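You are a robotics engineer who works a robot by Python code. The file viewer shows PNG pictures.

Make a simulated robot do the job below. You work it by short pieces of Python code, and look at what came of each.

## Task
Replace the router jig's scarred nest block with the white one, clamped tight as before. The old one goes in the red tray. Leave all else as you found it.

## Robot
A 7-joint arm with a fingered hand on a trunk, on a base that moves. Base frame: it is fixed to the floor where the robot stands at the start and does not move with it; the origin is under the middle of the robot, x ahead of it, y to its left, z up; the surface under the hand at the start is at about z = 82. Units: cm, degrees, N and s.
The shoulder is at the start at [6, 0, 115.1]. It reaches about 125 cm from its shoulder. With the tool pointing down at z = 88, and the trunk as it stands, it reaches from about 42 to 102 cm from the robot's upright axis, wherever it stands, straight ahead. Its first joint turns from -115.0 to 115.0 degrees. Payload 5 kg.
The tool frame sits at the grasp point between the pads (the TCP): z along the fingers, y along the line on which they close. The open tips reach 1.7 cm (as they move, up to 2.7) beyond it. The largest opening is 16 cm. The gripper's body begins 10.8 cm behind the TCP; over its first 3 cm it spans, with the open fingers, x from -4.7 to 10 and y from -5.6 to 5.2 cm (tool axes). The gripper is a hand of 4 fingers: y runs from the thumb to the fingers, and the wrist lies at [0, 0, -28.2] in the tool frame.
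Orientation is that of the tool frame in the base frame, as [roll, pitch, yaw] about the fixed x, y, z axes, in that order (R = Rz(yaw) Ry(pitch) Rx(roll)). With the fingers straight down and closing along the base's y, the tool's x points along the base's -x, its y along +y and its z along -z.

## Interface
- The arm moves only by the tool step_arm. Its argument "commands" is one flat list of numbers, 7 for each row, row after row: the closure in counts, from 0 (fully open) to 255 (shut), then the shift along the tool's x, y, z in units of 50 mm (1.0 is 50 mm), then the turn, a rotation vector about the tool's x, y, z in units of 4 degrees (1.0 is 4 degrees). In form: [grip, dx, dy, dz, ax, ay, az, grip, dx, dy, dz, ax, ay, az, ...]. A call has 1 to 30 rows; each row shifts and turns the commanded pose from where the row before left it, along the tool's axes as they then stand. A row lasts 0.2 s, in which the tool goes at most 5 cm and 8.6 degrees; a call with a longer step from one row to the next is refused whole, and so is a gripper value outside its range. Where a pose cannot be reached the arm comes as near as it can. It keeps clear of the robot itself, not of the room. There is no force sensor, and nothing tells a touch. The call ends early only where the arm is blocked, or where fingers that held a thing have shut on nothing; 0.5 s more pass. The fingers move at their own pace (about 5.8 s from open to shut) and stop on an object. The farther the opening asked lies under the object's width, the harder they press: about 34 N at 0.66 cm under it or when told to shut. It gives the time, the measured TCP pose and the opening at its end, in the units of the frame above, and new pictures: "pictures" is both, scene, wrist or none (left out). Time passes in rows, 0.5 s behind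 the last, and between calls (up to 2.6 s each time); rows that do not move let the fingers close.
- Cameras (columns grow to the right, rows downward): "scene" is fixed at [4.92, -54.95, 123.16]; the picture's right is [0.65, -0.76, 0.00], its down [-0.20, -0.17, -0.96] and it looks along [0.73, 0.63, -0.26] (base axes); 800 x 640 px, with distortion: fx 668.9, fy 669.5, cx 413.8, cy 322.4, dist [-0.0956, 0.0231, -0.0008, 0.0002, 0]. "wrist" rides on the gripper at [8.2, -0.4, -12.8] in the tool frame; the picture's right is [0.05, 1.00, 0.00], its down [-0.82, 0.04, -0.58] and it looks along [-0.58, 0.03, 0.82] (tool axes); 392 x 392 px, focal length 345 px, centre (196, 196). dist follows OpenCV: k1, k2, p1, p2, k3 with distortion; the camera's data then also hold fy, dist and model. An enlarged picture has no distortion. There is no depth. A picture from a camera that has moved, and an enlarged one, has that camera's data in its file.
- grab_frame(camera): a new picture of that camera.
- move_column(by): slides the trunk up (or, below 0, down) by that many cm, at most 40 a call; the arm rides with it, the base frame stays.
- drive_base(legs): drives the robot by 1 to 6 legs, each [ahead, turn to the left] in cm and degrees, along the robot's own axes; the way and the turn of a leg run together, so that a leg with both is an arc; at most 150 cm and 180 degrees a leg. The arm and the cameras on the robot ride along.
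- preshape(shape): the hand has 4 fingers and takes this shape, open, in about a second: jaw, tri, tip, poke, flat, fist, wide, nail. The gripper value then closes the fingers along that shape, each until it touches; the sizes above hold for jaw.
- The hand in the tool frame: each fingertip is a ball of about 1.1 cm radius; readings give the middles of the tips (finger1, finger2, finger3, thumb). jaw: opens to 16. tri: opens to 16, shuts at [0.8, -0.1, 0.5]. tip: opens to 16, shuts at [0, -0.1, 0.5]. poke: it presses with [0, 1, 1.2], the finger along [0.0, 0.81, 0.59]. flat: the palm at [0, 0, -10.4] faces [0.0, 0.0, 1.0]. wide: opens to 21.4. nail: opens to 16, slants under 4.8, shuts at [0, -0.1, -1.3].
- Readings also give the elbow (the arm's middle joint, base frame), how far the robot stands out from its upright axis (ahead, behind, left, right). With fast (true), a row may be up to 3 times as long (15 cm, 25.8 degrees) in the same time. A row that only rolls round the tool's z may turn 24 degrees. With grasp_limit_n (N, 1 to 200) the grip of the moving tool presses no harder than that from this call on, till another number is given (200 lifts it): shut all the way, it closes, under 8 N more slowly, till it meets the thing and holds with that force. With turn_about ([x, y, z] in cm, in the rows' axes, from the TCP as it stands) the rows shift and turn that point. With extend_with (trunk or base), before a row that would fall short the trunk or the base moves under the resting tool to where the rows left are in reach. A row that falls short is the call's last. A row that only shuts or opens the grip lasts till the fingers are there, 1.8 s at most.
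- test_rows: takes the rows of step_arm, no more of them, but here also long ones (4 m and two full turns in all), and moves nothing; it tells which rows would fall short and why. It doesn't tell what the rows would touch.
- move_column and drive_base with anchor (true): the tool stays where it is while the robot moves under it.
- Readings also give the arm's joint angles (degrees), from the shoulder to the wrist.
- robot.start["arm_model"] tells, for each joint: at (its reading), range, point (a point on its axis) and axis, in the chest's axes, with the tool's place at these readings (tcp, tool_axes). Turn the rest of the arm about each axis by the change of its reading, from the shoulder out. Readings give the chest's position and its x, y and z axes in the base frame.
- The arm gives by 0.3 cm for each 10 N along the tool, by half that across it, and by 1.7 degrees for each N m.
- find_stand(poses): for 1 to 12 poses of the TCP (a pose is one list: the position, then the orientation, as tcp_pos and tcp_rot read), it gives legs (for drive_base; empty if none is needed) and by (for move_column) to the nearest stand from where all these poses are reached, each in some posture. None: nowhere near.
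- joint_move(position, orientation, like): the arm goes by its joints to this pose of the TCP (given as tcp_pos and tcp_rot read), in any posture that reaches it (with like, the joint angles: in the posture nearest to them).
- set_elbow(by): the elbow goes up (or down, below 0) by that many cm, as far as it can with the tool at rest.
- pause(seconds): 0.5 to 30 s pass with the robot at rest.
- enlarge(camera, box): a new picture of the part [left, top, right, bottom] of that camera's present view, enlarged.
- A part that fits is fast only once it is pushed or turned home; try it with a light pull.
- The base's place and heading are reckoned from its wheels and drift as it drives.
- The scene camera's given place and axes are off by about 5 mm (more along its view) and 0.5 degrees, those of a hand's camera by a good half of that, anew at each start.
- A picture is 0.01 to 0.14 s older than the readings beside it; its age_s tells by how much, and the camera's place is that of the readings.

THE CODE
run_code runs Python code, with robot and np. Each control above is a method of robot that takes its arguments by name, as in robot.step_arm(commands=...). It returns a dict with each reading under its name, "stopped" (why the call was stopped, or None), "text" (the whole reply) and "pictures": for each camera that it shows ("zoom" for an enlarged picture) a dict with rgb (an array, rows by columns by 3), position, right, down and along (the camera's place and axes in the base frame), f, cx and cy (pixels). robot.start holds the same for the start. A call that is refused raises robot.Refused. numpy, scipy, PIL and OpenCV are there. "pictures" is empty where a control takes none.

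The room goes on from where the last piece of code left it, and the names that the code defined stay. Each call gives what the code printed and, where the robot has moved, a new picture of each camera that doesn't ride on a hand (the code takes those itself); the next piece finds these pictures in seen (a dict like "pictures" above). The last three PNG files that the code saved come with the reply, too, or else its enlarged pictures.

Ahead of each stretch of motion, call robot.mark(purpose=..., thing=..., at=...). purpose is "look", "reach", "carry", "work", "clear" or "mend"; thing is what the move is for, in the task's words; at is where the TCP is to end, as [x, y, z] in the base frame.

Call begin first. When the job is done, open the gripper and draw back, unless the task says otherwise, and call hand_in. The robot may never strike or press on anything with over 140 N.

Request:
begin()

```text
The code runs in /workdir/runs/start0.
t: 0.0
tcp_pos: [50.31, 39.42, 111.76]
tcp_rot: [180.0, 0.0, -180.0]
opening: 16.0
shape: jaw
fingertips: [[2.93, 9.01, 0.69], [-0.02, 8.89, 0.67], [-3.01, 8.98, 0.62], [0.0, -9.14, 0.37]]
joint angles: [-20.2, 18.1, 25.9, 106.8, -9.3, 57.1, -40.0]
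elbow: [23.53, 8.46, 161.34]
trunk travel left (down, up): [-50.6, 48.4]
robot x, y, heading: [0.05, -0.12, 0.0]
stands out: [56.9, 31.0, 49.6, 35.0]
chest position: [-0.04, 0.06, 115.08]
chest axes: [[1.0, 0.0, -0.0001], [0.0, 1.0, -0.0002], [0.0001, 0.0002, 1.0]]
at 0 s; pictures: scene
```

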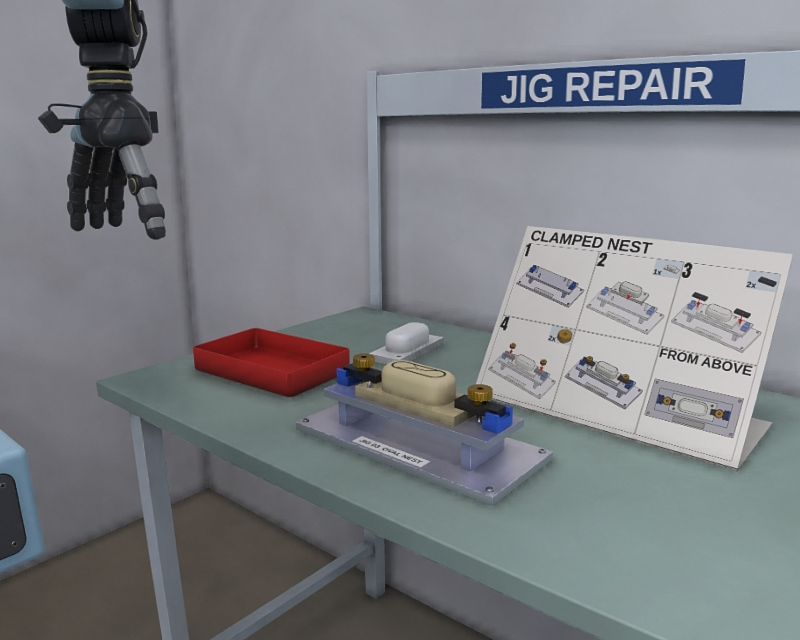

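```python
from PIL import Image
import json
print({k:v for k,v in robot.start.items() if k not in ('pictures',)})
def sv(p,name):
    Image.fromarray(np.array(p['rgb'],dtype=np.uint8)).save(name)
Z={}
for n,b in dict(card=[470,215,800,479],jig=[290,320,560,536],white=[345,305,465,401]).items():
    r=robot.enlarge(camera='scene',box=b)
    Z[n]=r['pictures']['zoom']; sv(Z[n],n+'.png')
    print({k:v for k,v in Z[n].items() if k!='rgb'},Z[n]['rgb'].shape)
```

```text
{'stopped': None, 'text': 't: 0.0\ntcp_pos: [50.31, 39.42, 111.76]\ntcp_rot: [180.0, 0.0, -180.0]\nopening: 16.0\nshape: jaw\nfingertips: [[2.93, 9.01, 0.69], [-0.02, 8.89, 0.67], [-3.01, 8.98, 0.62], [0.0, -9.14, 0.37]]\njoint angles: [-20.2, 18.1, 25.9, 106.8, -9.3, 57.1, -40.0]\nelbow: [23.53, 8.46, 161.34]\ntrunk travel left (down, up): [-50.6, 48.4]\nrobot x, y, heading: [0.05, -0.12, 0.0]\nstands out: [56.9, 31.0, 49.6, 35.0]\nchest position: [-0.04, 0.06, 115.08]\nchest axes: [[1.0, 0.0, -0.0001], [0.0, 1.0, -0.0002], [0.0001, 0.0002, 1.0]]', 't': 0.0, 'tcp_pos': [50.31, 39.42, 111.76], 'tcp_rot': [180.0, 0.0, -180.0], 'opening': 16.0, 'shape': 'jaw', 'fingertips': [[2.93, 9.01, 0.69], [-0.02, 8.89, 0.67], [-3.01, 8.98, 0.62], [0.0, -9.14, 0.37]], 'joint angles': [-20.2, 18.1, 25.9, 106.8, -9.3, 57.1, -40.0], 'elbow': [23.53, 8.46, 161.34], 'trunk travel left (down, up)': [-50.6, 48.4], 'robot x, y, heading': [0.05, -0.12, 0.0], 'stands out': [56.9, 31.0, 49.6, 35.0], 'chest position': [-0.04, 0.06, 115.08], 'chest axes': [[1.0, 0.0, -0.0001], [0.0, 1.0, -0.0002], [0.0001, 0.0002, 1.0]], 'arm_model': {'at': [-20.17, 18.14, 25.9, 106.85, -9.32, 57.08, -39.96], 'range': [[-112.0, 112.0], [-18.0, 155.0], [-147.0, 147.0], [2.0, 147.0], [-164.0, 164.0], [-115.0, 115.0], [-172.0, 172.0]], 'point': [[5.99, -0.02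, -9.99], [5.99, -0.02, 0.01], [10.37, 1.58, 14.24], [23.39, 8.37, 46.24], [33.37, 19.19, 41.81], [50.26, 39.35, 24.79], [50.26, 39.35, 17.79]], 'axis': [[0.0001, 0.0002, -1.0], [-0.3448, 0.9387, 0.0002], [0.2921, 0.1071, 0.9504], [-0.6998, 0.7012, 0.136], [0.5392, 0.6435, -0.5433], [-0.7665, 0.6423, 0.0001], [0.0001, 0.0002, -1.0]], 'slides': [False, False, False, False, False, False, False], 'tcp': [50.27, 39.36, -3.39], 'tool_axes': [[-1.0, 0.0, -0.0001], [0.0, 1.0, 0.0002], [0.0001, 0.0002, -1.0]]}}
{'position': array([  4.92, -54.95, 123.16]), 'right': array([ 0.6486, -0.7612,  0.    ]), 'down': array([-0.1996, -0.1701, -0.965 ]), 'along': array([ 0.7345,  0.6259, -0.2622]), 'f': 1554.4, 'cx': -130.9, 'cy': 259.7, 'age_s': 0.139} (640, 800, 3)
{'position': array([  4.92, -54.95, 123.16]), 'right': array([ 0.6486, -0.7612,  0.    ]), 'down': array([-0.1996, -0.1701, -0.965 ]), 'along': array([ 0.7345,  0.6259, -0.2622]), 'f': 1954.3, 'cx': 366.5, 'cy': 6.9, 'age_s': 0.139} (640, 800, 3)
{'position': array([  4.92, -54.95, 123.16]), 'right': array([ 0.6486, -0.7612,  0.    ]), 'down': array([-0.1996, -0.1701, -0.965 ]), 'along': array([ 0.7345,  0.6259, -0.2622]), 'f': 4449.4, 'cx': 458.5, 'cy': 115.9, 'age_s': 0.139} (640, 800, 3)
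at 0 s; pictures: card.png, jig.png, white.png
```

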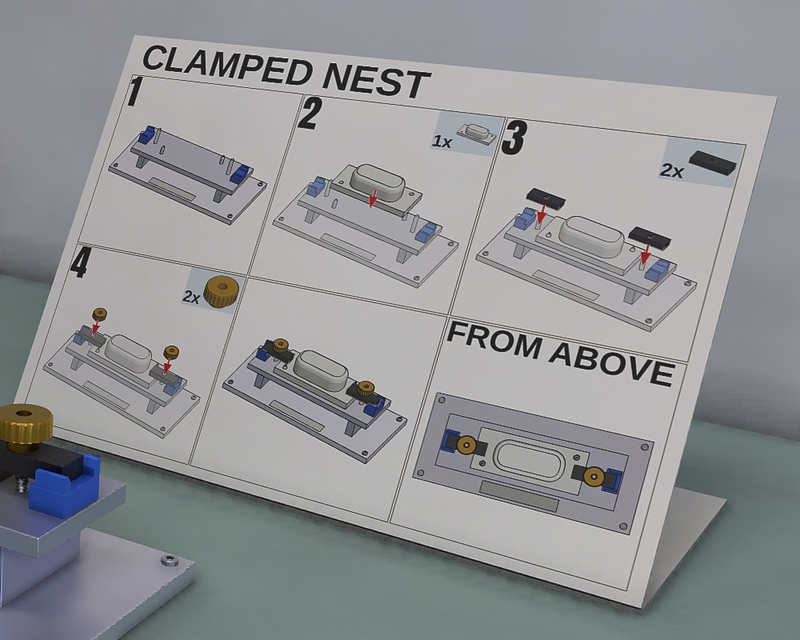

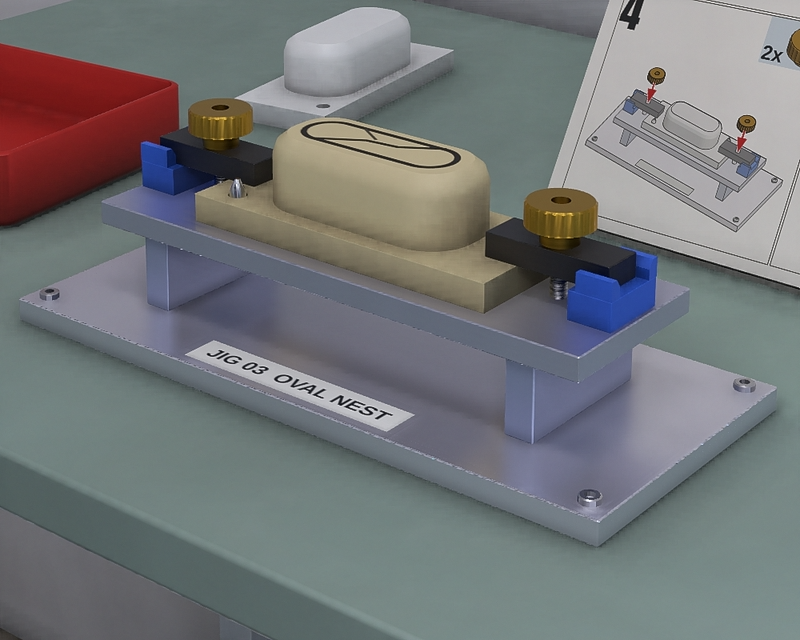

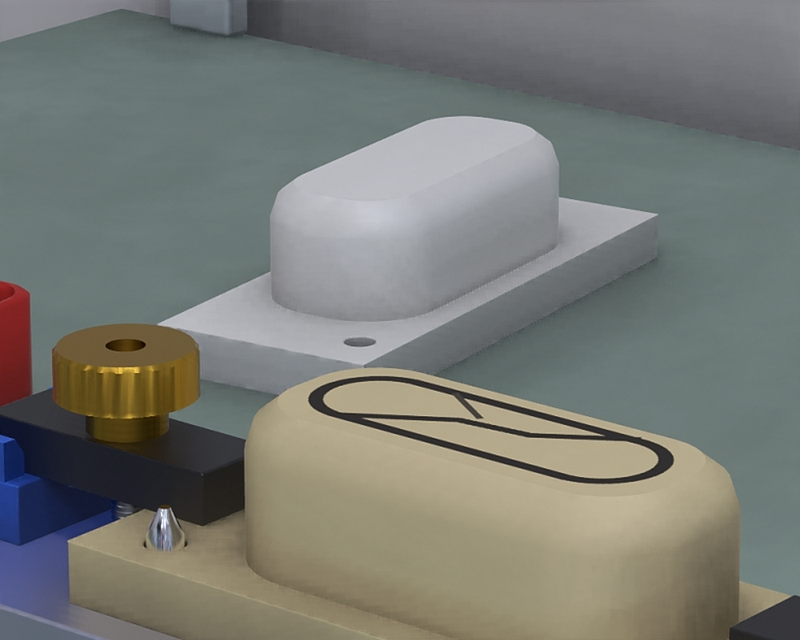

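```python
def zoom(n,b,cam='scene'):
    r=robot.enlarge(camera=cam,box=b)
    Z[n]=r['pictures']['zoom']; sv(Z[n],n+'.png'); return Z[n]
zoom('c1',[505,235,680,375]);zoom('c2',[630,350,765,458]);zoom('c3',[660,260,790,364]);
```

```text
at 0 s; pictures: c1.png, c2.png, c3.png
```

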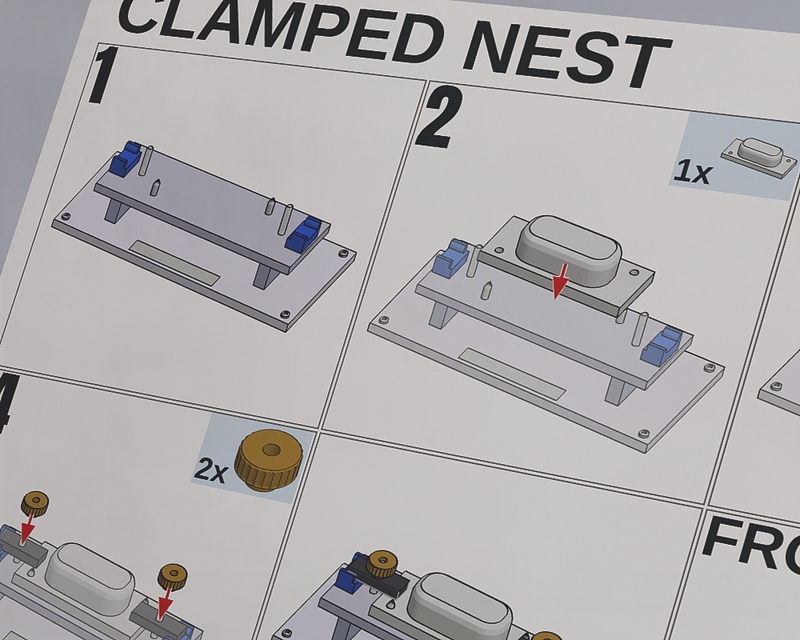

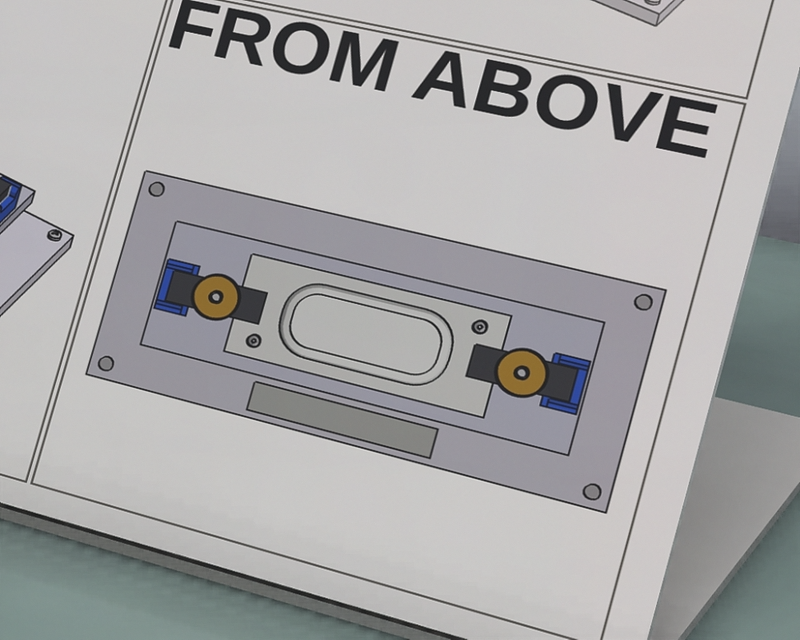

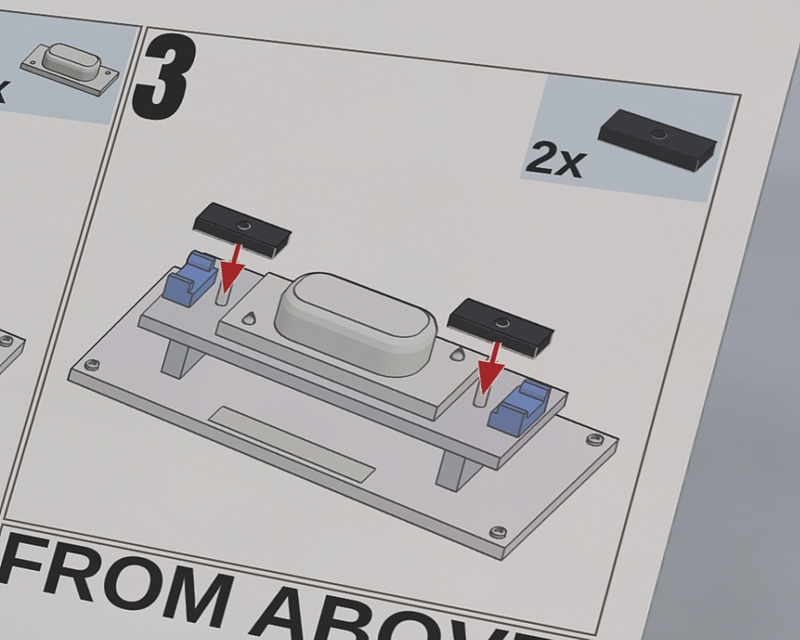

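```python
zoom('R',[440,372,530,444]);zoom('L',[320,340,410,412]);
r=robot.grab_frame(camera='wrist'); Z['w0']=r['pictures']['wrist']; sv(Z['w0'],'w0.png'); print({k:v for k,v in Z['w0'].items() if k!='rgb'})
```

```text
{'position': array([ 42.31,  38.91, 124.44]), 'right': array([-5.200e-02,  9.987e-01,  6.000e-04]), 'down': array([0.8154, 0.0422, 0.5773]), 'along': array([ 0.5765,  0.0306, -0.8165]), 'f': 344.9, 'cx': 196.0, 'cy': 196.0, 'age_s': 0.115}
at 0 s; pictures: R.png, L.png, w0.png
```

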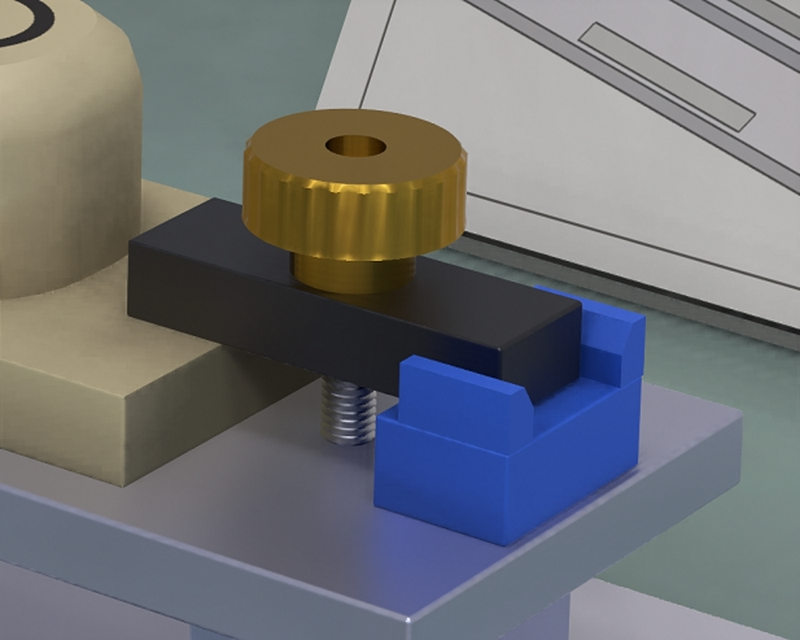

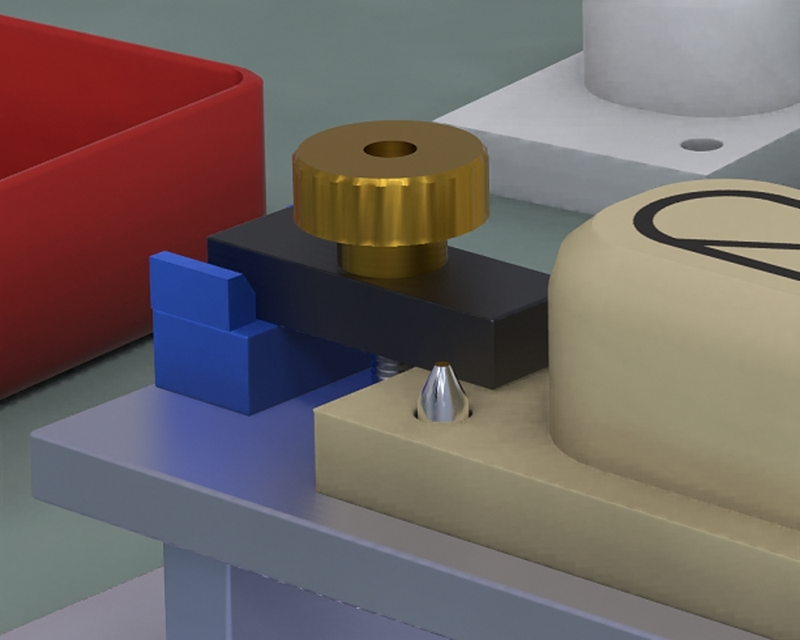

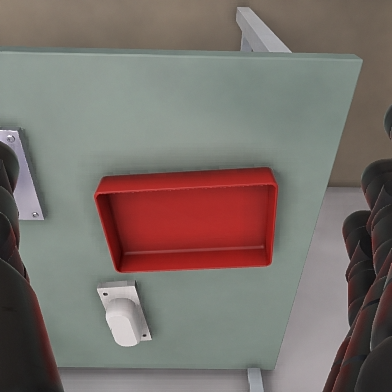

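```python
def ray(p,u,v):
    d=np.array(p['along'])+np.array(p['right'])*(u-p['cx'])/p['f']+np.array(p['down'])*(v-p['cy'])/p['f']
    return np.array(p['position'],float),d/np.linalg.norm(d)
def onz(p,u,v,z):
    o,d=ray(p,u,v); return o+d*(z-o[2])/d[2]
def proj(p,X):
    d=np.array(X,float)-np.array(p['position']); z=d@np.array(p['along'])
    return np.array([p['cx']+p['f']*(d@np.array(p['right']))/z,p['cy']+p['f']*(d@np.array(p['down']))/z]).T
def tri(*obs):
    A=np.zeros((3,3));b=np.zeros(3);L=[]
    for p,u,v in obs:
        o,d=ray(p,u,v);M=np.eye(3)-np.outer(d,d);A+=M;b+=M@o;L.append((M,o))
    X=np.linalg.solve(A,b);return X.round(2),[round(float(np.linalg.norm(M@(X-o))),2) for M,o in L]
np.set_printoptions(precision=3,suppress=True)
zoom('w0white',[80,270,170,360],'wrist');zoom('w0jig',[0,120,110,230],'wrist');zoom('tray',[180,290,360,434]);
print(Z['w0white']['rgb'].shape)
```

```text
(392, 392, 3)
at 0 s; pictures: w0white.png, w0jig.png, tray.png
```

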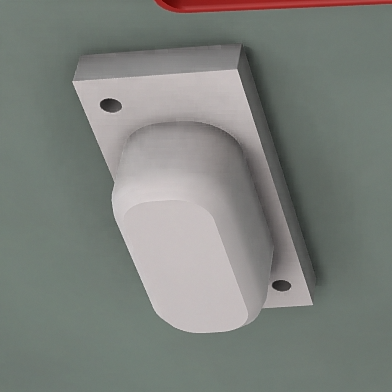

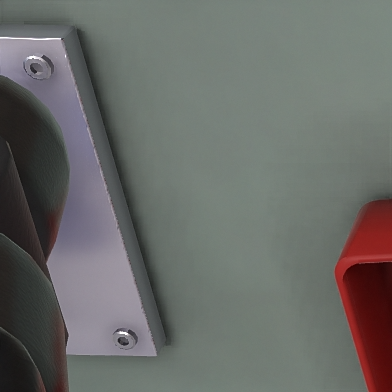

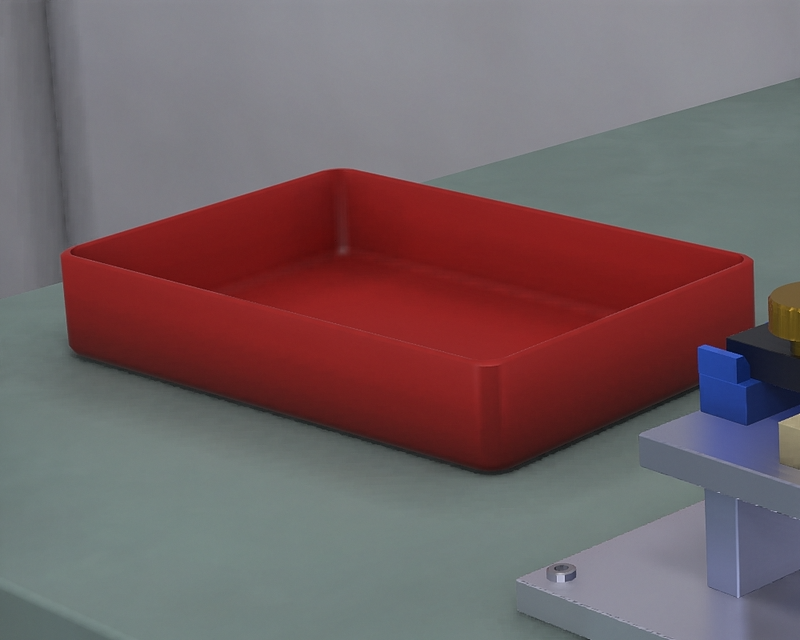

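```python
print('white hole',tri((Z['white'],359.5,342),(Z['w0white'],110.5,105.5)))
print('white corner near-left',tri((Z['white'],159,324),(Z['w0white'],238,69)))
print('screw',tri((Z['tray'],561.5,568),(Z['w0jig'],37,68)))
print('base corner',tri((Z['tray'],517,579),(Z['w0jig'],62,39)))
for z in (82,83,83.2):
  print(z,[onz(Z['jig'],u,v,z).round(2) for u,v in [(19,298),(598,520),(777,388)]])
print('bottom',onz(Z['jig'],598,546,82))
print('tray',[onz(Z['w0'],u,v,86).round(1) for u,v in [(94,193),(278,183),(272,265),(116,273)]])
print('tray',[onz(Z['tray'],u,v,86).round(1) for u,v in [(490,368),(58,254),(340,167),(757,257)]])
```

```text
white hole (array([94.17, 25.02, 83.7 ]), [0.32, 0.32])
white corner near-left (array([91.61, 30.45, 83.72]), [0.34, 0.34])
screw (array([63.44, 15.89, 83.76]), [0.16, 0.16])
base corner (array([62.38, 16.91, 83.43]), [0.14, 0.14])
82 [array([64.69, 19.67, 82.  ]), array([ 65.51, -15.75,  82.  ]), array([ 80.94, -15.39,  82.  ])]
83 [array([63.23, 17.85, 83.  ]), array([ 64.04, -16.7 ,  83.  ]), array([ 79.09, -16.35,  83.  ])]
83.2 [array([62.94, 17.49, 83.2 ]), array([ 63.74, -16.89,  83.2 ]), array([ 78.72, -16.55,  83.2 ])]
bottom [ 63.83  -16.874  82.   ]
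tray [array([69.7, 26.5, 86. ]), array([66.8, 51.1, 86. ]), array([82.2, 53.1, 86. ]), array([85.4, 28.2, 86. ])]
tray [array([71. , 28.5, 86. ]), array([68.4, 53.9, 86. ]), array([84.6, 56. , 86. ]), array([87.4, 30.9, 86. ])]
at 0 s; pictures: none, as the robot has not moved
```

```python
A,B,C=[onz(Z['jig'],u,v,83.2) for u,v in [(19,298),(598,520),(777,388)]]
c0=(A+C)/2; ey=(A-B)/np.linalg.norm(A-B); ex=np.array([ey[1],-ey[0],0])
print(c0,ex,ey,np.linalg.norm(A-B),np.linalg.norm(C-B),(C-B)@ey)
def onx(p,u,v,dx=0):
    o,d=ray(p,u,v); t=((c0+ex*dx-o)@ex)/(d@ex); X=o+t*d; return X
def J(X): return np.array([(X-c0)@ex,(X-c0)@ey,X[2]]).round(2)
for n,p,u,v in [('nutR top','R',355.5,146),('nutL top','L',390.5,149),('studR base','R',348,434),('nutR bottom','R',353,271),('nutL bottom','L',392,261),('block top','jig',381,145)]:
    X=onx(Z[p],u,v); print(n,X,J(X))
X=onx(Z['R'],355.5,146); d=(X-Z['R']['position'])@Z['R']['along']; s=d/Z['R']['f']; print('scale',s,'nut dia',224*s,'hub',126*s,'hole',61*s,'stud',55*s)
zt=onx(Z['R'],348,434)[2]
for n,p,u,v in [('plate','R',408,619),('plate','R',742,410),('plate','L',31,433),('blk','R',123,487),('blk','L',317,490),('blue','R',506,546),('blue','R',375,505),('blue','R',638,464),('blueL','L',249,413),('blueL','L',156,385)]:
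    print(n,J(onz(Z[p],u,v,zt)))
def above(p,u,v,X):
    o,d=ray(p,u,v); t=((X-o)[:2]@d[:2])/(d[:2]@d[:2]); return o+t*d
X=above(Z['R'],124,397,onz(Z['R'],123,487,zt)); print('flange top',J(X)); zf=X[2]
print('blue top',J(above(Z['R'],508,455,onz(Z['R'],506,546,zt))),J(above(Z['R'],511,394,onz(Z['R'],506,546,zt))))
X=onz(Z['R'],128,315,zf); print('strap corner',J(X)); X=above(Z['R'],129,243,X); print(J(X)); zs=X[2]
for u,v in [(129,243),(214,198),(500,349),(581,301)]: print('strapR',J(onz(Z['R'],u,v,zs)))
for u,v in [(208,238),(493,320)]: print('strapL',J(onz(Z['L'],u,v,zs)))
X=onz(Z['L'],443,412,zf);print('pin',J(X),J(above(Z['L'],442,364,X)))
```

```text
[70.833  0.473 83.2  ] [1.    0.023 0.   ] [-0.023  1.     0.   ] 34.38941370243485 14.983824656240921 -0.006587427823600066
nutR top [71.069 -9.671 92.799] [  0.   -10.15  92.8 ]
nutL top [70.598 10.573 92.842] [-0.   10.1  92.84]
studR base [71.069 -9.68  88.317] [  0.   -10.16  88.32]
nutR bottom [71.069 -9.688 90.872] [  0.   -10.16  90.87]
nutL bottom [70.598 10.591 90.895] [-0.   10.12 90.9 ]
block top [70.836  0.334 93.13 ] [ 0.   -0.14 93.13]
scale 0.014424559172687397 nut dia 3.231101254681977 hub 1.8174944557586121 hole 0.8798981095339312 stud 0.7933507544978069
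plate [ -4.68 -14.25  88.32]
plate [  4.4  -14.18  88.32]
plate [-4.62 13.96 88.32]
blk [-3.6  -8.7  88.32]
blk [-3.5   8.54 88.32]
blue [ -1.84 -14.03  88.32]
blue [ -1.84 -11.84  88.32]
blue [  1.75 -14.    88.32]
blueL [-1.7  11.84 88.32]
blueL [-1.74 13.98 88.32]
flange top [-3.6  -8.69 89.7 ]
blue top [ -1.85 -14.01  89.69] [ -1.84 -14.02  90.61]
strap corner [-1.1  -6.96 89.7 ]
[-1.1  -6.96 90.84]
strapR [-1.1  -6.96 90.84]
strapR [ 1.17 -6.89 90.84]
strapR [ -1.06 -13.34  90.84]
strapR [  1.17 -13.29  90.84]
strapL [-0.98 13.42 90.84]
strapL [-0.96  7.   90.84]
pin [-2.33  6.85 89.7 ] [-2.33  6.85 90.52]
at 0 s; pictures: none, as the robot has not moved
```

```python
p=Z['card']
print('card bottom R',onz(p,641,608,82),'back foot',onz(p,727,499,82))
zoom('all',[0,0,800,640])
zoom('hand',[20,80,220,240])
print('table edge',[onz(Z['w0'],u,v,82).round(1) for u,v in [(2,53),(362,59),(273,369),(60,367)]])
```

```text
card bottom R [ 91.972 -36.902  82.   ] back foot [111.311 -36.954  82.   ]
table edge [array([53.1, 16.9, 82. ]), array([51.5, 59. , 82. ]), array([120.8,  61. ,  82. ]), array([122.4,  11.5,  82. ])]
at 0 s; pictures: all.png, hand.png
```

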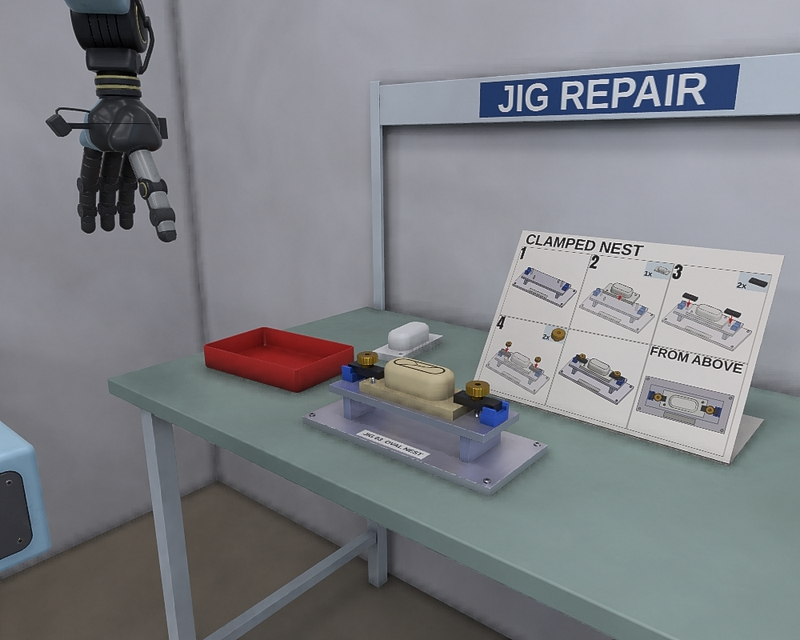

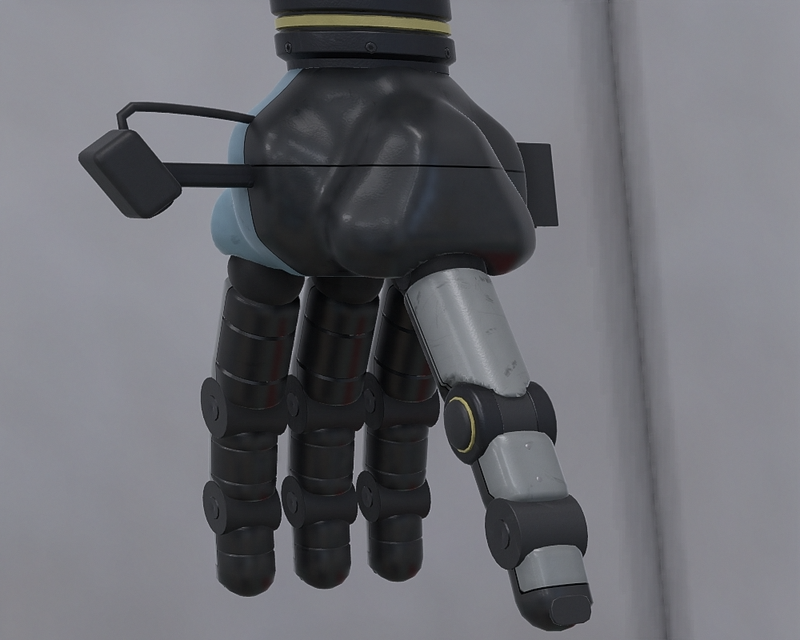

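```python
from scipy.spatial.transform import Rotation as Rot
import cv2
D=np.diag([-1.,1,-1])
def Rp(psi): return Rot.from_euler('z',psi,degrees=True).as_matrix()@D
S=dict(p=np.array(robot.start['tcp_pos'],float),psi=0.0,g=0,last=robot.start)
def rows_to(wps,step=4.0,turn=8.4):
    """wps: (pos or None, psi or None, grip or None[, step])"""
    p=S['p'].copy();psi=S['psi'];g=S['g'];rows=[]
    for w in wps:
        P=p if w[0] is None else np.array(w[0],float); PS=psi if w[1] is None else w[1]; g=g if w[2] is None else w[2]
        st=w[3] if len(w)>3 and w[3] else step
        tn=w[4] if len(w)>4 else turn
        n=int(max(1,np.ceil(np.linalg.norm(P-p)/st-1e-9),np.ceil(abs(PS-psi)/tn-1e-9)))
        dp=(P-p)/n;da=(PS-psi)/n
        for i in range(n):
            d=Rp(psi).T@dp/5; rows.append([g,*d,0,0,-da/4]); psi+=da
        p=P.copy();psi=PS
    return rows,p,psi,g
def show(r):
    e=np.array(r['tcp_pos'])-S['p']; dps=(r['tcp_rot'][2]-180-S['psi']+180)%360-180
    print('t',r['t'],'pos',r['tcp_pos'],'rot',r['tcp_rot'],'err',e.round(2),round(dps,1),'psi',round(S['psi'],1),'open',r['opening'],'j7',r['joint angles'][6],'tips',r['fingertips'][1],r['fingertips'][3],'stop',r['stopped'])
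def go(*wps,step=4.0,turn=8.4,quiet=False,**kw):
    rows,p,psi,g=rows_to(wps,step,turn)
    for i in range(0,len(rows),30):
        r=robot.step_arm(commands=[float(x) for row in rows[i:i+30] for x in row],**kw)
        S['last']=r
        if r['stopped']:
            print(r['text']); S.update(p=p,psi=psi,g=g); raise RuntimeError('stopped')
    S.update(p=p,psi=psi,g=g)
    if not quiet: show(r)
    return r
def snap(n,box=None,save=True):
    r=robot.grab_frame(camera='wrist') if box is None else robot.enlarge(camera='wrist',box=[float(b) for b in box])
    p=dict(r['pictures']['wrist' if box is None else 'zoom']); p['tcp']=np.array(S['last']['tcp_pos']);p['rot']=np.array(S['last']['tcp_rot']);p['tips']=S['last']['fingertips']
    Z[n]=p
    if save: sv(p,n+'.png')
    return p
def big(n,k=3,box=(0,0,392,392)):
    """sharp mosaic of k x k enlarged tiles"""
    w=(box[2]-box[0])/k; tiles=[]
    for j in range(k):
        for i in range(k):
            b=[max(0,box[0]+i*w-2),max(0,box[1]+j*w-2)]; b=[min(b[0],392-w-4),min(b[1],392-w-4)]
            tiles.append(snap('_t',[int(b[0]),int(b[1]),int(b[0])+int(w)+4,int(b[1])+int(w)+4],False))
    N=1000;s=N/(box[2]-box[0]);P=dict(tiles[0]);P.update(f=344.9*s,cx=(196-box[0])*s,cy=(196-box[1])*s)
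    out=np.zeros((N,N,3),np.uint8)
    for t in tiles:
        a=P['f']/t['f'];M=np.array([[a,0,P['cx']-.5-a*(t['cx']-.5)],[0,a,P['cy']-.5-a*(t['cy']-.5)]])
        im=cv2.warpAffine(np.array(t['rgb'],np.uint8),M,(N,N),flags=cv2.INTER_LINEAR);m=cv2.warpAffine(np.full(t['rgb'].shape[:2],255,np.uint8),M,(N,N))==255
        out[m]=im[m]
    P['rgb']=out;Z[n]=P;sv(P,n+'.png');return P
robot.mark(purpose='reach',thing='left thumb nut of the jig',at=[70.6,10.6,92.9])
r=robot.preshape(shape='tip');print(r['text'])
r=go(([62,22,107],-80,100))
big('a1');
```

```text
t: 0.9
tcp_pos: [50.31, 39.42, 111.76]
tcp_rot: [180.0, 0.0, -180.0]
opening: 16.0
shape: tip
fingertips: [[3.0, 12.42, -1.4], [-0.02, 8.89, 0.67], [-2.98, 12.41, -1.38], [0.01, -9.3, 0.41]]
joint angles: [-20.2, 18.1, 25.9, 106.9, -9.3, 57.1, -40.0]
elbow: [23.53, 8.46, 161.34]
trunk travel left (down, up): [-50.6, 48.4]
robot x, y, heading: [0.05, -0.12, 0.0]
stands out: [56.9, 31.0, 53.3, 35.0]
chest position: [-0.04, 0.06, 115.08]
chest axes: [[1.0, 0.0, -0.0001], [0.0, 1.0, -0.0002], [0.0001, 0.0002, 1.0]]
t 3.5 pos [61.98, 21.99, 106.92] rot [-179.8, 0.1, 99.8] err [-0.02 -0.01 -0.08] -0.2 psi -80 open 9.74 j7 14.2 tips [0.06, 5.86, 0.67] [0.03, -6.06, 0.42] stop None
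at 4 s; pictures: scene, a1.png
```

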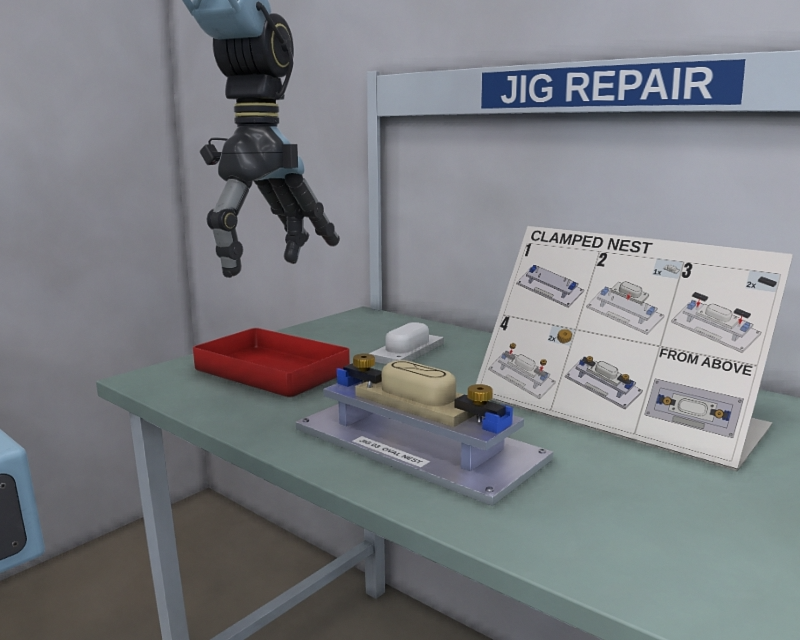

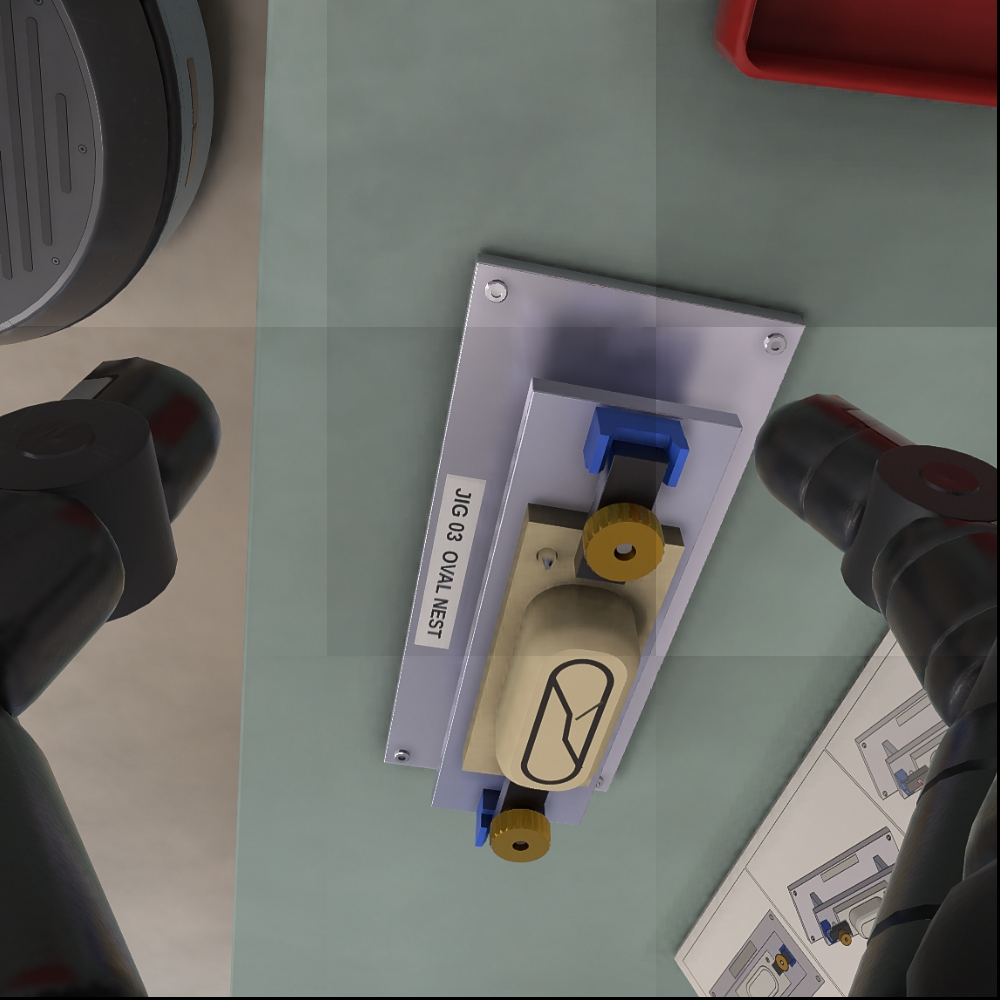

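```python
print(S['last']['fingertips'])
r=go(([69,13,101.5],-150,170))
print(r['text'])
big('a2');
```

```text
[[2.97, 12.03, -1.17], [0.06, 5.86, 0.67], [-2.85, 12.07, -1.21], [0.03, -6.06, 0.42]]
t 5.8 pos [69.02, 13.04, 101.34] rot [-179.9, 0.0, 30.1] err [ 0.02  0.04 -0.16] 0.1 psi -150 open 5.34 j7 66.2 tips [0.02, 3.7, 0.68] [0.0, -3.86, 0.43] stop None
t: 5.8
tcp_pos: [69.02, 13.04, 101.34]
tcp_rot: [-179.9, 0.0, 30.1]
opening: 5.34
shape: tip
fingertips: [[3.02, 12.13, -1.11], [0.02, 3.7, 0.68], [-3.01, 12.1, -1.14], [0.0, -3.86, 0.43]]
joint angles: [-19.5, 28.2, -10.1, 104.1, 6.5, 48.2, 66.2]
elbow: [31.72, 8.48, 157.19]
joints allow a turn about the tool's z of: [150.0, -290.0]
trunk travel left (down, up): [-50.6, 48.4]
robot x, y, heading: [0.05, -0.12, 0.0]
stands out: [79.3, 31.0, 35.0, 35.0]
chest position: [-0.06, 0.07, 115.08]
chest axes: [[1.0, 0.0, 0.0001], [0.0, 1.0, -0.0003], [-0.0001, 0.0003, 1.0]]
at 6 s; pictures: scene, a2.png
```

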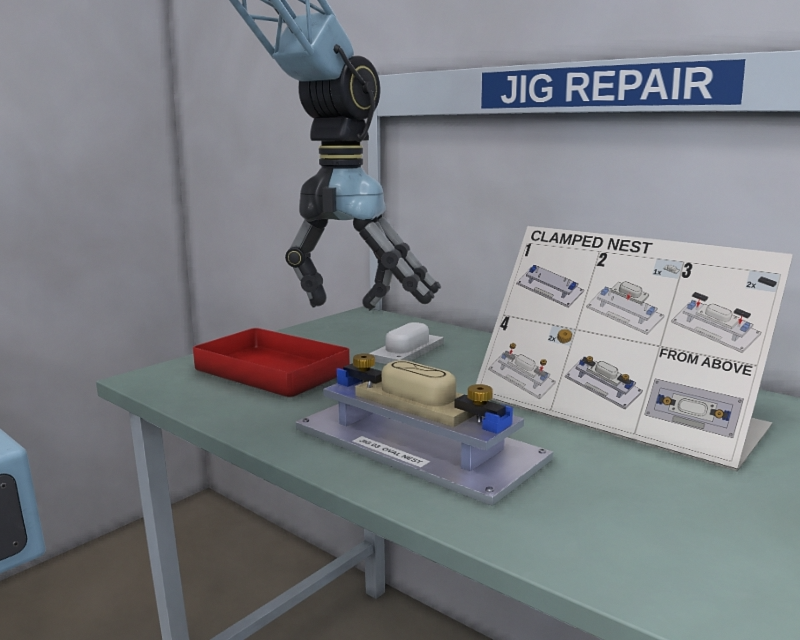

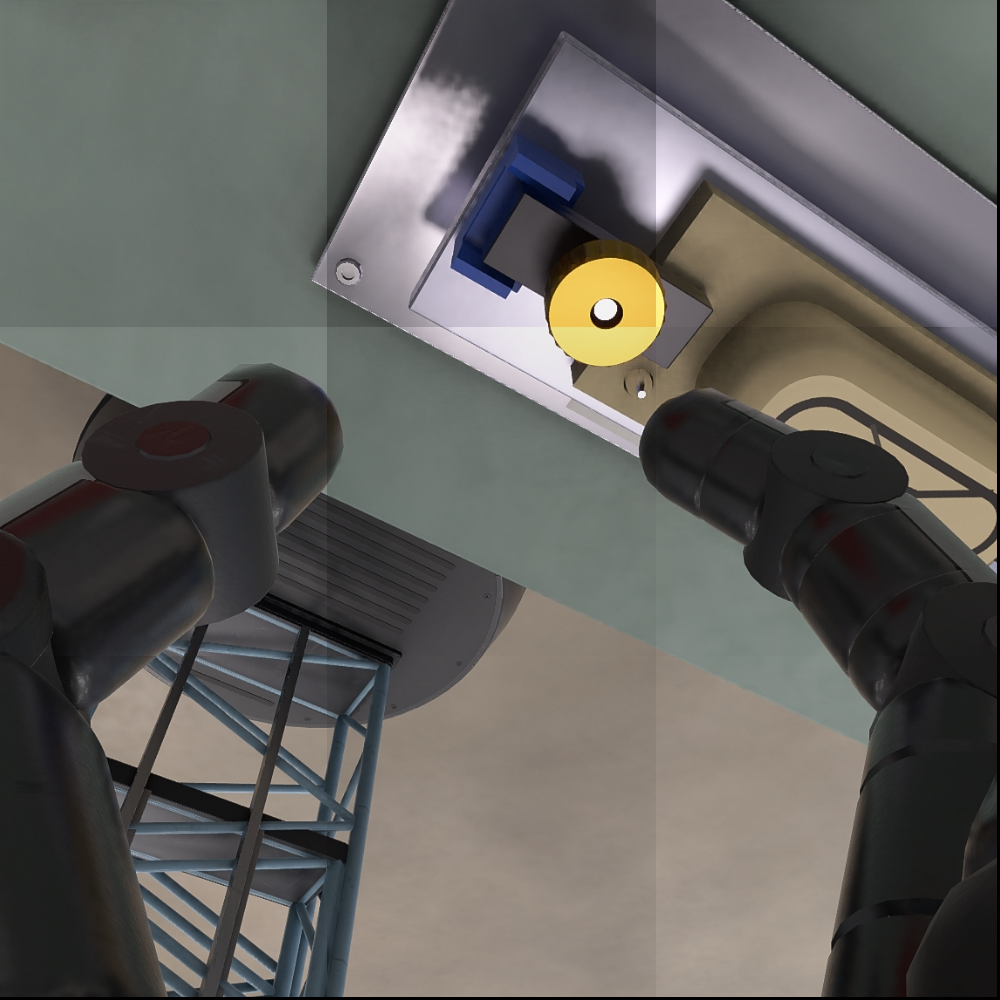

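```python
zoom('hand2',[270,200,450,344]);
p=big('a2t',2,(90,90,300,300))
im=p['rgb'].copy()
def toolR(p): return Rot.from_euler('xyz',p['rot'],degrees=True).as_matrix()
def sil(p,c,r,n=60):
    o=np.array(p['position']);d=c-o;L=np.linalg.norm(d);d/=L;a=np.cross(d,[0.1,0.2,1]);a/=np.linalg.norm(a);b=np.cross(d,a)
    t=np.linspace(0,2*np.pi,n);rr=r/np.sqrt(1-(r/L)**2)
    return proj(p,c+rr*(np.outer(np.cos(t),a)+np.outer(np.sin(t),b)))
def dots(im,pts,col=(255,0,0)):
    for q in np.atleast_2d(pts): cv2.circle(im,(int(round((q[0]-.5)*8)),int(round((q[1]-.5)*8))),8,col,-1,cv2.LINE_AA,3)
im2=np.array(Z['hand2']['rgb'],np.uint8).copy()
for t in p['tips']:
    c=p['tcp']+toolR(p)@np.array(t); dots(im,sil(p,c,1.1)); dots(im2,sil(Z['hand2'],c,1.1,20))
Image.fromarray(im).save('a2t.png');Image.fromarray(im2).save('hand2.png')
```

```text
at 6 s; pictures: a2t.png, hand2.png
```

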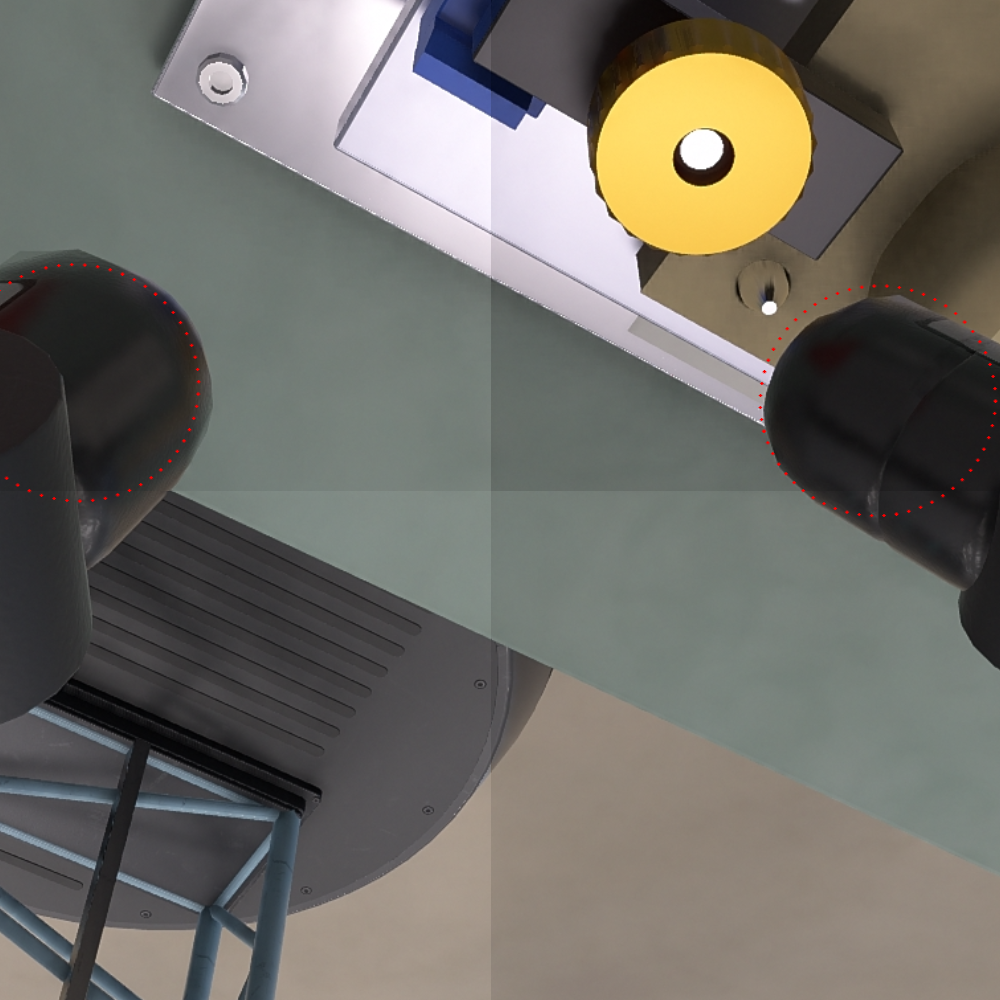

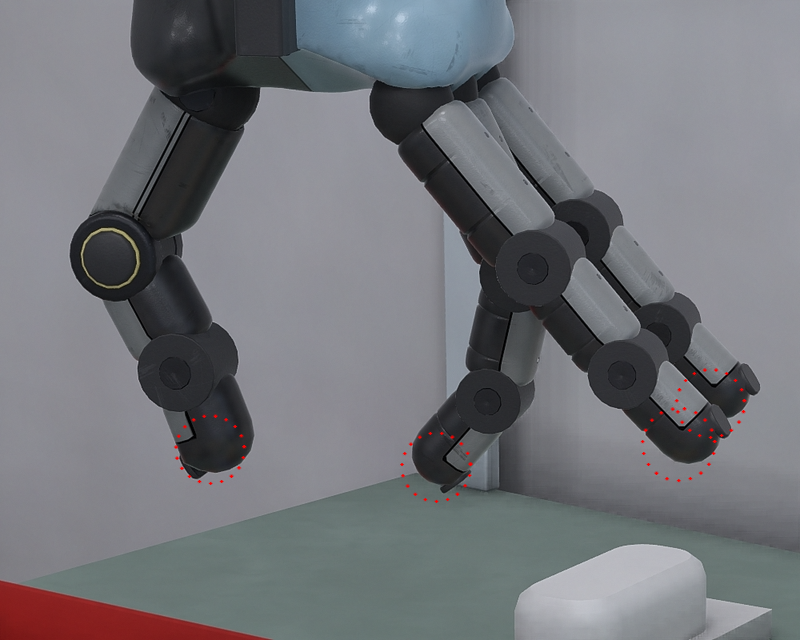

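```python
from scipy.optimize import least_squares
OBS={
'nutL':[('a1',624,552),('a2t',703.8,156),('L',390.5,149)],
'nutR':[('a1',521,845.5),('R',355.5,146)],
'scFL':[('a1',496,292),('a2t',222,80),('w0jig',37,68),('tray',561.5,568)],
'scBL':[('a1',775,344),('w0jig',124,341)],
'scFR':[('a1',402,757),('jig',590,494)],
'bFL':[('a1',477,262),('a2t',153,94),('w0jig',62,39),('tray',517,579)],
'bBL':[('a1',805,324),('w0jig',157,356)],
'bFR':[('a1',384,763),('jig',598,520)],
'dFL':[('a1',532,390),('a2t',337,146),('L',31,433)],
'dBL':[('a1',742,427),('a2',563,41)],
'dFR':[('a1',432,805),('R',408,619)],
'fFL':[('a1',527,520),('a2t',641,293),('L',315,410)],
'fBL':[('a1',684,546),('a2',715,194)],
'fFR':[('a1',462,770),('R',124,397)],
'pinL':[('a1',547,566),('a2t',769,308),('L',442,364)],
'sFO':[('a2t',474,61),('L',208,238)],
'sFI':[('a2t',819,259),('L',493,320)],
'wh1':[('white',359.5,342),('w0white',110.5,105.5)],
'whc':[('white',159,324),('w0white',238,69)],
}
def tipw(n,i): p=Z[n]; return p['tcp']+toolR(p)@np.array(p['tips'][i])
KN=[('hand2',442.5,452.5,tipw('a2t',1)),('hand2',217,435,tipw('a2t',3))]
TAN=[('a2t',u,v,tipw('a2t',3),1.2) for u,v in [(212,402),(200,330),(168,290),(205,440),(130,267)]]+[('a2t',u,v,tipw('a2t',1),1.0) for u,v in [(765,410),(775,365),(805,328),(850,305),(780,460),(810,490)]]
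CAL=dict(w=np.zeros(6),s=np.zeros(6))
def iswrist(p): return abs(p['position'][1]+54.95)>1
def cor(p,cal=None):
    cal=cal or CAL
    if isinstance(p,str): p=Z[p]
    c=cal['w' if iswrist(p) else 's'];R=np.array([p['right'],p['down'],p['along']]).T
    R2=R@Rot.from_rotvec(np.radians(c[3:])).as_matrix()
    q=dict(p);q.update(position=np.array(p['position'])+R@c[:3],right=R2[:,0],down=R2[:,1],along=R2[:,2]);return q
def BA(verbose=True):
    names=list(OBS);X0=[tri(*[(cor(n),u,v) for n,u,v in OBS[k]])[0] for k in names]
    def res(x,rep=False):
        cal=dict(w=x[:6],s=x[6:12]);C={};out=list(x[:6]/np.array([.25,.25,.35,.3,.3,.3]))+list(x[6:12]/np.array([.5,.5,.8,.5,.5,.5]))
        def cc(n):
            if n not in C:C[n]=cor(n,cal)
            return C[n]
        def e(n,u,v,X):
            p=cc(n);return (proj(p,X)-[u,v])*((X-p['position'])@p['along'])/p['f']
        for i,k in enumerate(names):
            X=x[12+3*i:15+3*i];es=[e(n,u,v,X) for n,u,v in OBS[k]]
            for ee,o in zip(es,OBS[k]): out+=list(ee/(0.09 if o[0].startswith('w0') else 0.05))
            if rep: print(k,X.round(2),[round(float(np.linalg.norm(a)),2) for a in es])
        for n,u,v,X in KN:
            out+=list(e(n,u,v,X)/0.07)
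            if rep: print('known',e(n,u,v,X))
        for n,u,v,X,r in TAN:
            o,d=ray(cc(n),u,v);out.append((np.linalg.norm(np.cross(X-o,d))-r)/0.08)
        return np.array(out)
    s=least_squares(res,np.r_[CAL['w'],CAL['s'],np.ravel(X0)])
    CAL.update(w=s.x[:6],s=s.x[6:12]);res(s.x,verbose);sd=np.sqrt(np.diag(np.linalg.inv(s.jac.T@s.jac)));print(CAL,sd[:15])
    return {k:s.x[12+3*i:15+3*i] for i,k in enumerate(names)}
PT=BA()
```

```text
nutL [69.83  9.97 92.65] [0.06, 0.05, 0.02]
nutR [ 70.49 -10.07  92.72] [0.02, 0.02]
scFL [63.29 15.7  83.32] [0.03, 0.02, 0.03, 0.01]
scBL [76.25 16.05 83.14] [0.01, 0.04]
scFR [ 64.33 -16.16  83.43] [0.03, 0.03]
bFL [62.19 16.71 83.01] [0.01, 0.01, 0.07, 0.01]
bBL [77.36 17.12 82.74] [0.0, 0.01]
bFR [ 63.29 -17.29  83.17] [0.01, 0.01]
dFL [65.24 13.78 88.04] [0.03, 0.03, 0.02]
dBL [74.15 14.17 88.32] [0.01, 0.01]
dFR [ 66.2  -14.12  88.13] [0.01, 0.01]
fFL [66.37  8.32 89.49] [0.03, 0.02, 0.02]
fBL [73.43  8.53 89.53] [0.02, 0.02]
fFR [66.93 -8.69 89.59] [0.01, 0.01]
pinL [67.63  6.7  90.33] [0.01, 0.02, 0.01]
sFO [68.63 13.11 90.68] [0.01, 0.01]
sFI [68.89  6.77 90.71] [0.03, 0.03]
wh1 [94.23 25.12 83.17] [0.01, 0.04]
whc [91.69 30.6  83.14] [0.02, 0.05]
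known [-0.045  0.004]
known [-0.04 -0.04]
{'w': array([-0.023,  0.061, -0.421,  0.248,  0.187, -0.064]), 's': array([ 0.205, -0.322, -0.194, -0.459, -0.201, -0.294])} [0.056 0.052 0.088 0.096 0.113 0.131 0.337 0.3   0.334 0.182 0.201 0.156
 0.046 0.045 0.066]
at 6 s; pictures: none, as the robot has not moved
```

```python
def setframe():
    global c0,ex,ey,YAW
    c0=(PT['nutL']+PT['nutR'])/2;ey=PT['nutL']-PT['nutR'];ey[2]=0;ey/=np.linalg.norm(ey);ex=np.array([ey[1],-ey[0],0]);YAW=np.degrees(np.arctan2(ex[1],ex[0]));print(c0,YAW)
setframe()
def W(x,y,z): X=c0+ex*x+ey*y; X[2]=z; return X
for k in PT: print(k,J(PT[k]),end='; ')
print()
print('boss base',[J(onz(cor('a2t'),u,v,89.53)) for u,v in [(871,285),(885,235),(925,185),(980,153)]])
print('scar',tri((cor('a1'),575,720),(cor('white'),481,418)),tri((cor('a1'),598,704),(cor('white'),456,394),(cor('a2'),873,424)))
print('stud top',above(cor('a2t'),701.5,149,PT['nutL']),above(cor('a1'),623.5,546,PT['nutL']))
p=cor('R')
for n,u,v in [('knob top front',355,193),('knob bottom front',355,261)]:
    o,d=ray(p,u,v);h=d[:2]/np.linalg.norm(d[:2]);print(n,above(p,u,v,PT['nutR']-np.r_[h*1.6,0]))
def ortho(n,z,cx,cy,half,N=800,frame=True):
    p=cor(n);t=(np.arange(N)+.5)/N*2*half-half
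    U,V=np.meshgrid(t,t)   # right = -y, up = +x
    a,b=(ex,ey) if frame else (np.array([1.,0,0]),np.array([0,1.,0]))
    X=np.array([cx,cy,z])+(-V)[...,None]*a+(-U)[...,None]*b
    q=proj(p,X.reshape(-1,3)).reshape(N,N,2).astype(np.float32)-.5
    return cv2.remap(np.array(p['rgb'],np.uint8),q[...,0],q[...,1],cv2.INTER_CUBIC)
im=np.array(Z['jig']['rgb'],np.uint8).copy()
def stad(L,R,z): return np.array([W(R*np.cos(t),R*np.sin(t)+np.sign(np.sin(t))*(L-R),z) for t in np.linspace(.01,2*np.pi,60)])
dots(im,proj(cor('jig'),stad(5.5,2.5,89.53)));dots(im,proj(cor('jig'),stad(4.7,1.7,92.95)),(0,0,255));Image.fromarray(im).save('o.png')
```

```text
[70.158 -0.051 92.684] 1.876869024175124
nutL [-0.   10.03 92.65]; nutR [ -0.   -10.03  92.72]; scFL [-6.35 15.97 83.32]; scBL [ 6.62 15.89 83.14]; scFR [ -6.35 -15.91  83.43]; bFL [-7.42 17.02 83.01]; bBL [ 7.76 16.92 82.74]; bFR [ -7.43 -17.01  83.17]; dFL [-4.46 13.99 88.04]; dBL [ 4.45 14.09 88.32]; dFR [ -4.42 -13.93  88.13]; fFL [-3.52  8.49 89.49]; fBL [ 3.55  8.47 89.53]; fFR [-3.51 -8.53 89.59]; pinL [-2.31  6.83 90.33]; sFO [-1.09 13.21 90.68]; sFI [-1.04  6.86 90.71]; wh1 [24.89 24.37 83.17]; whc [22.53 29.93 83.14]; 
boss base [array([-1.33,  5.26, 89.53]), array([-0.48,  5.64, 89.53]), array([ 0.56,  5.65, 89.53]), array([ 1.46,  5.25, 89.53])]
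scar (array([70.46,  0.38, 93.06]), [0.03, 0.03]) (array([71.27,  1.73, 93.02]), [0.15, 0.03, 0.15])
stud top [69.814  9.983 92.28 ] [69.831  9.97  92.36 ]
knob top front [ 69.169 -10.978  92.622]
knob bottom front [ 69.187 -11.004  91.594]
at 6 s; pictures: o.png
```

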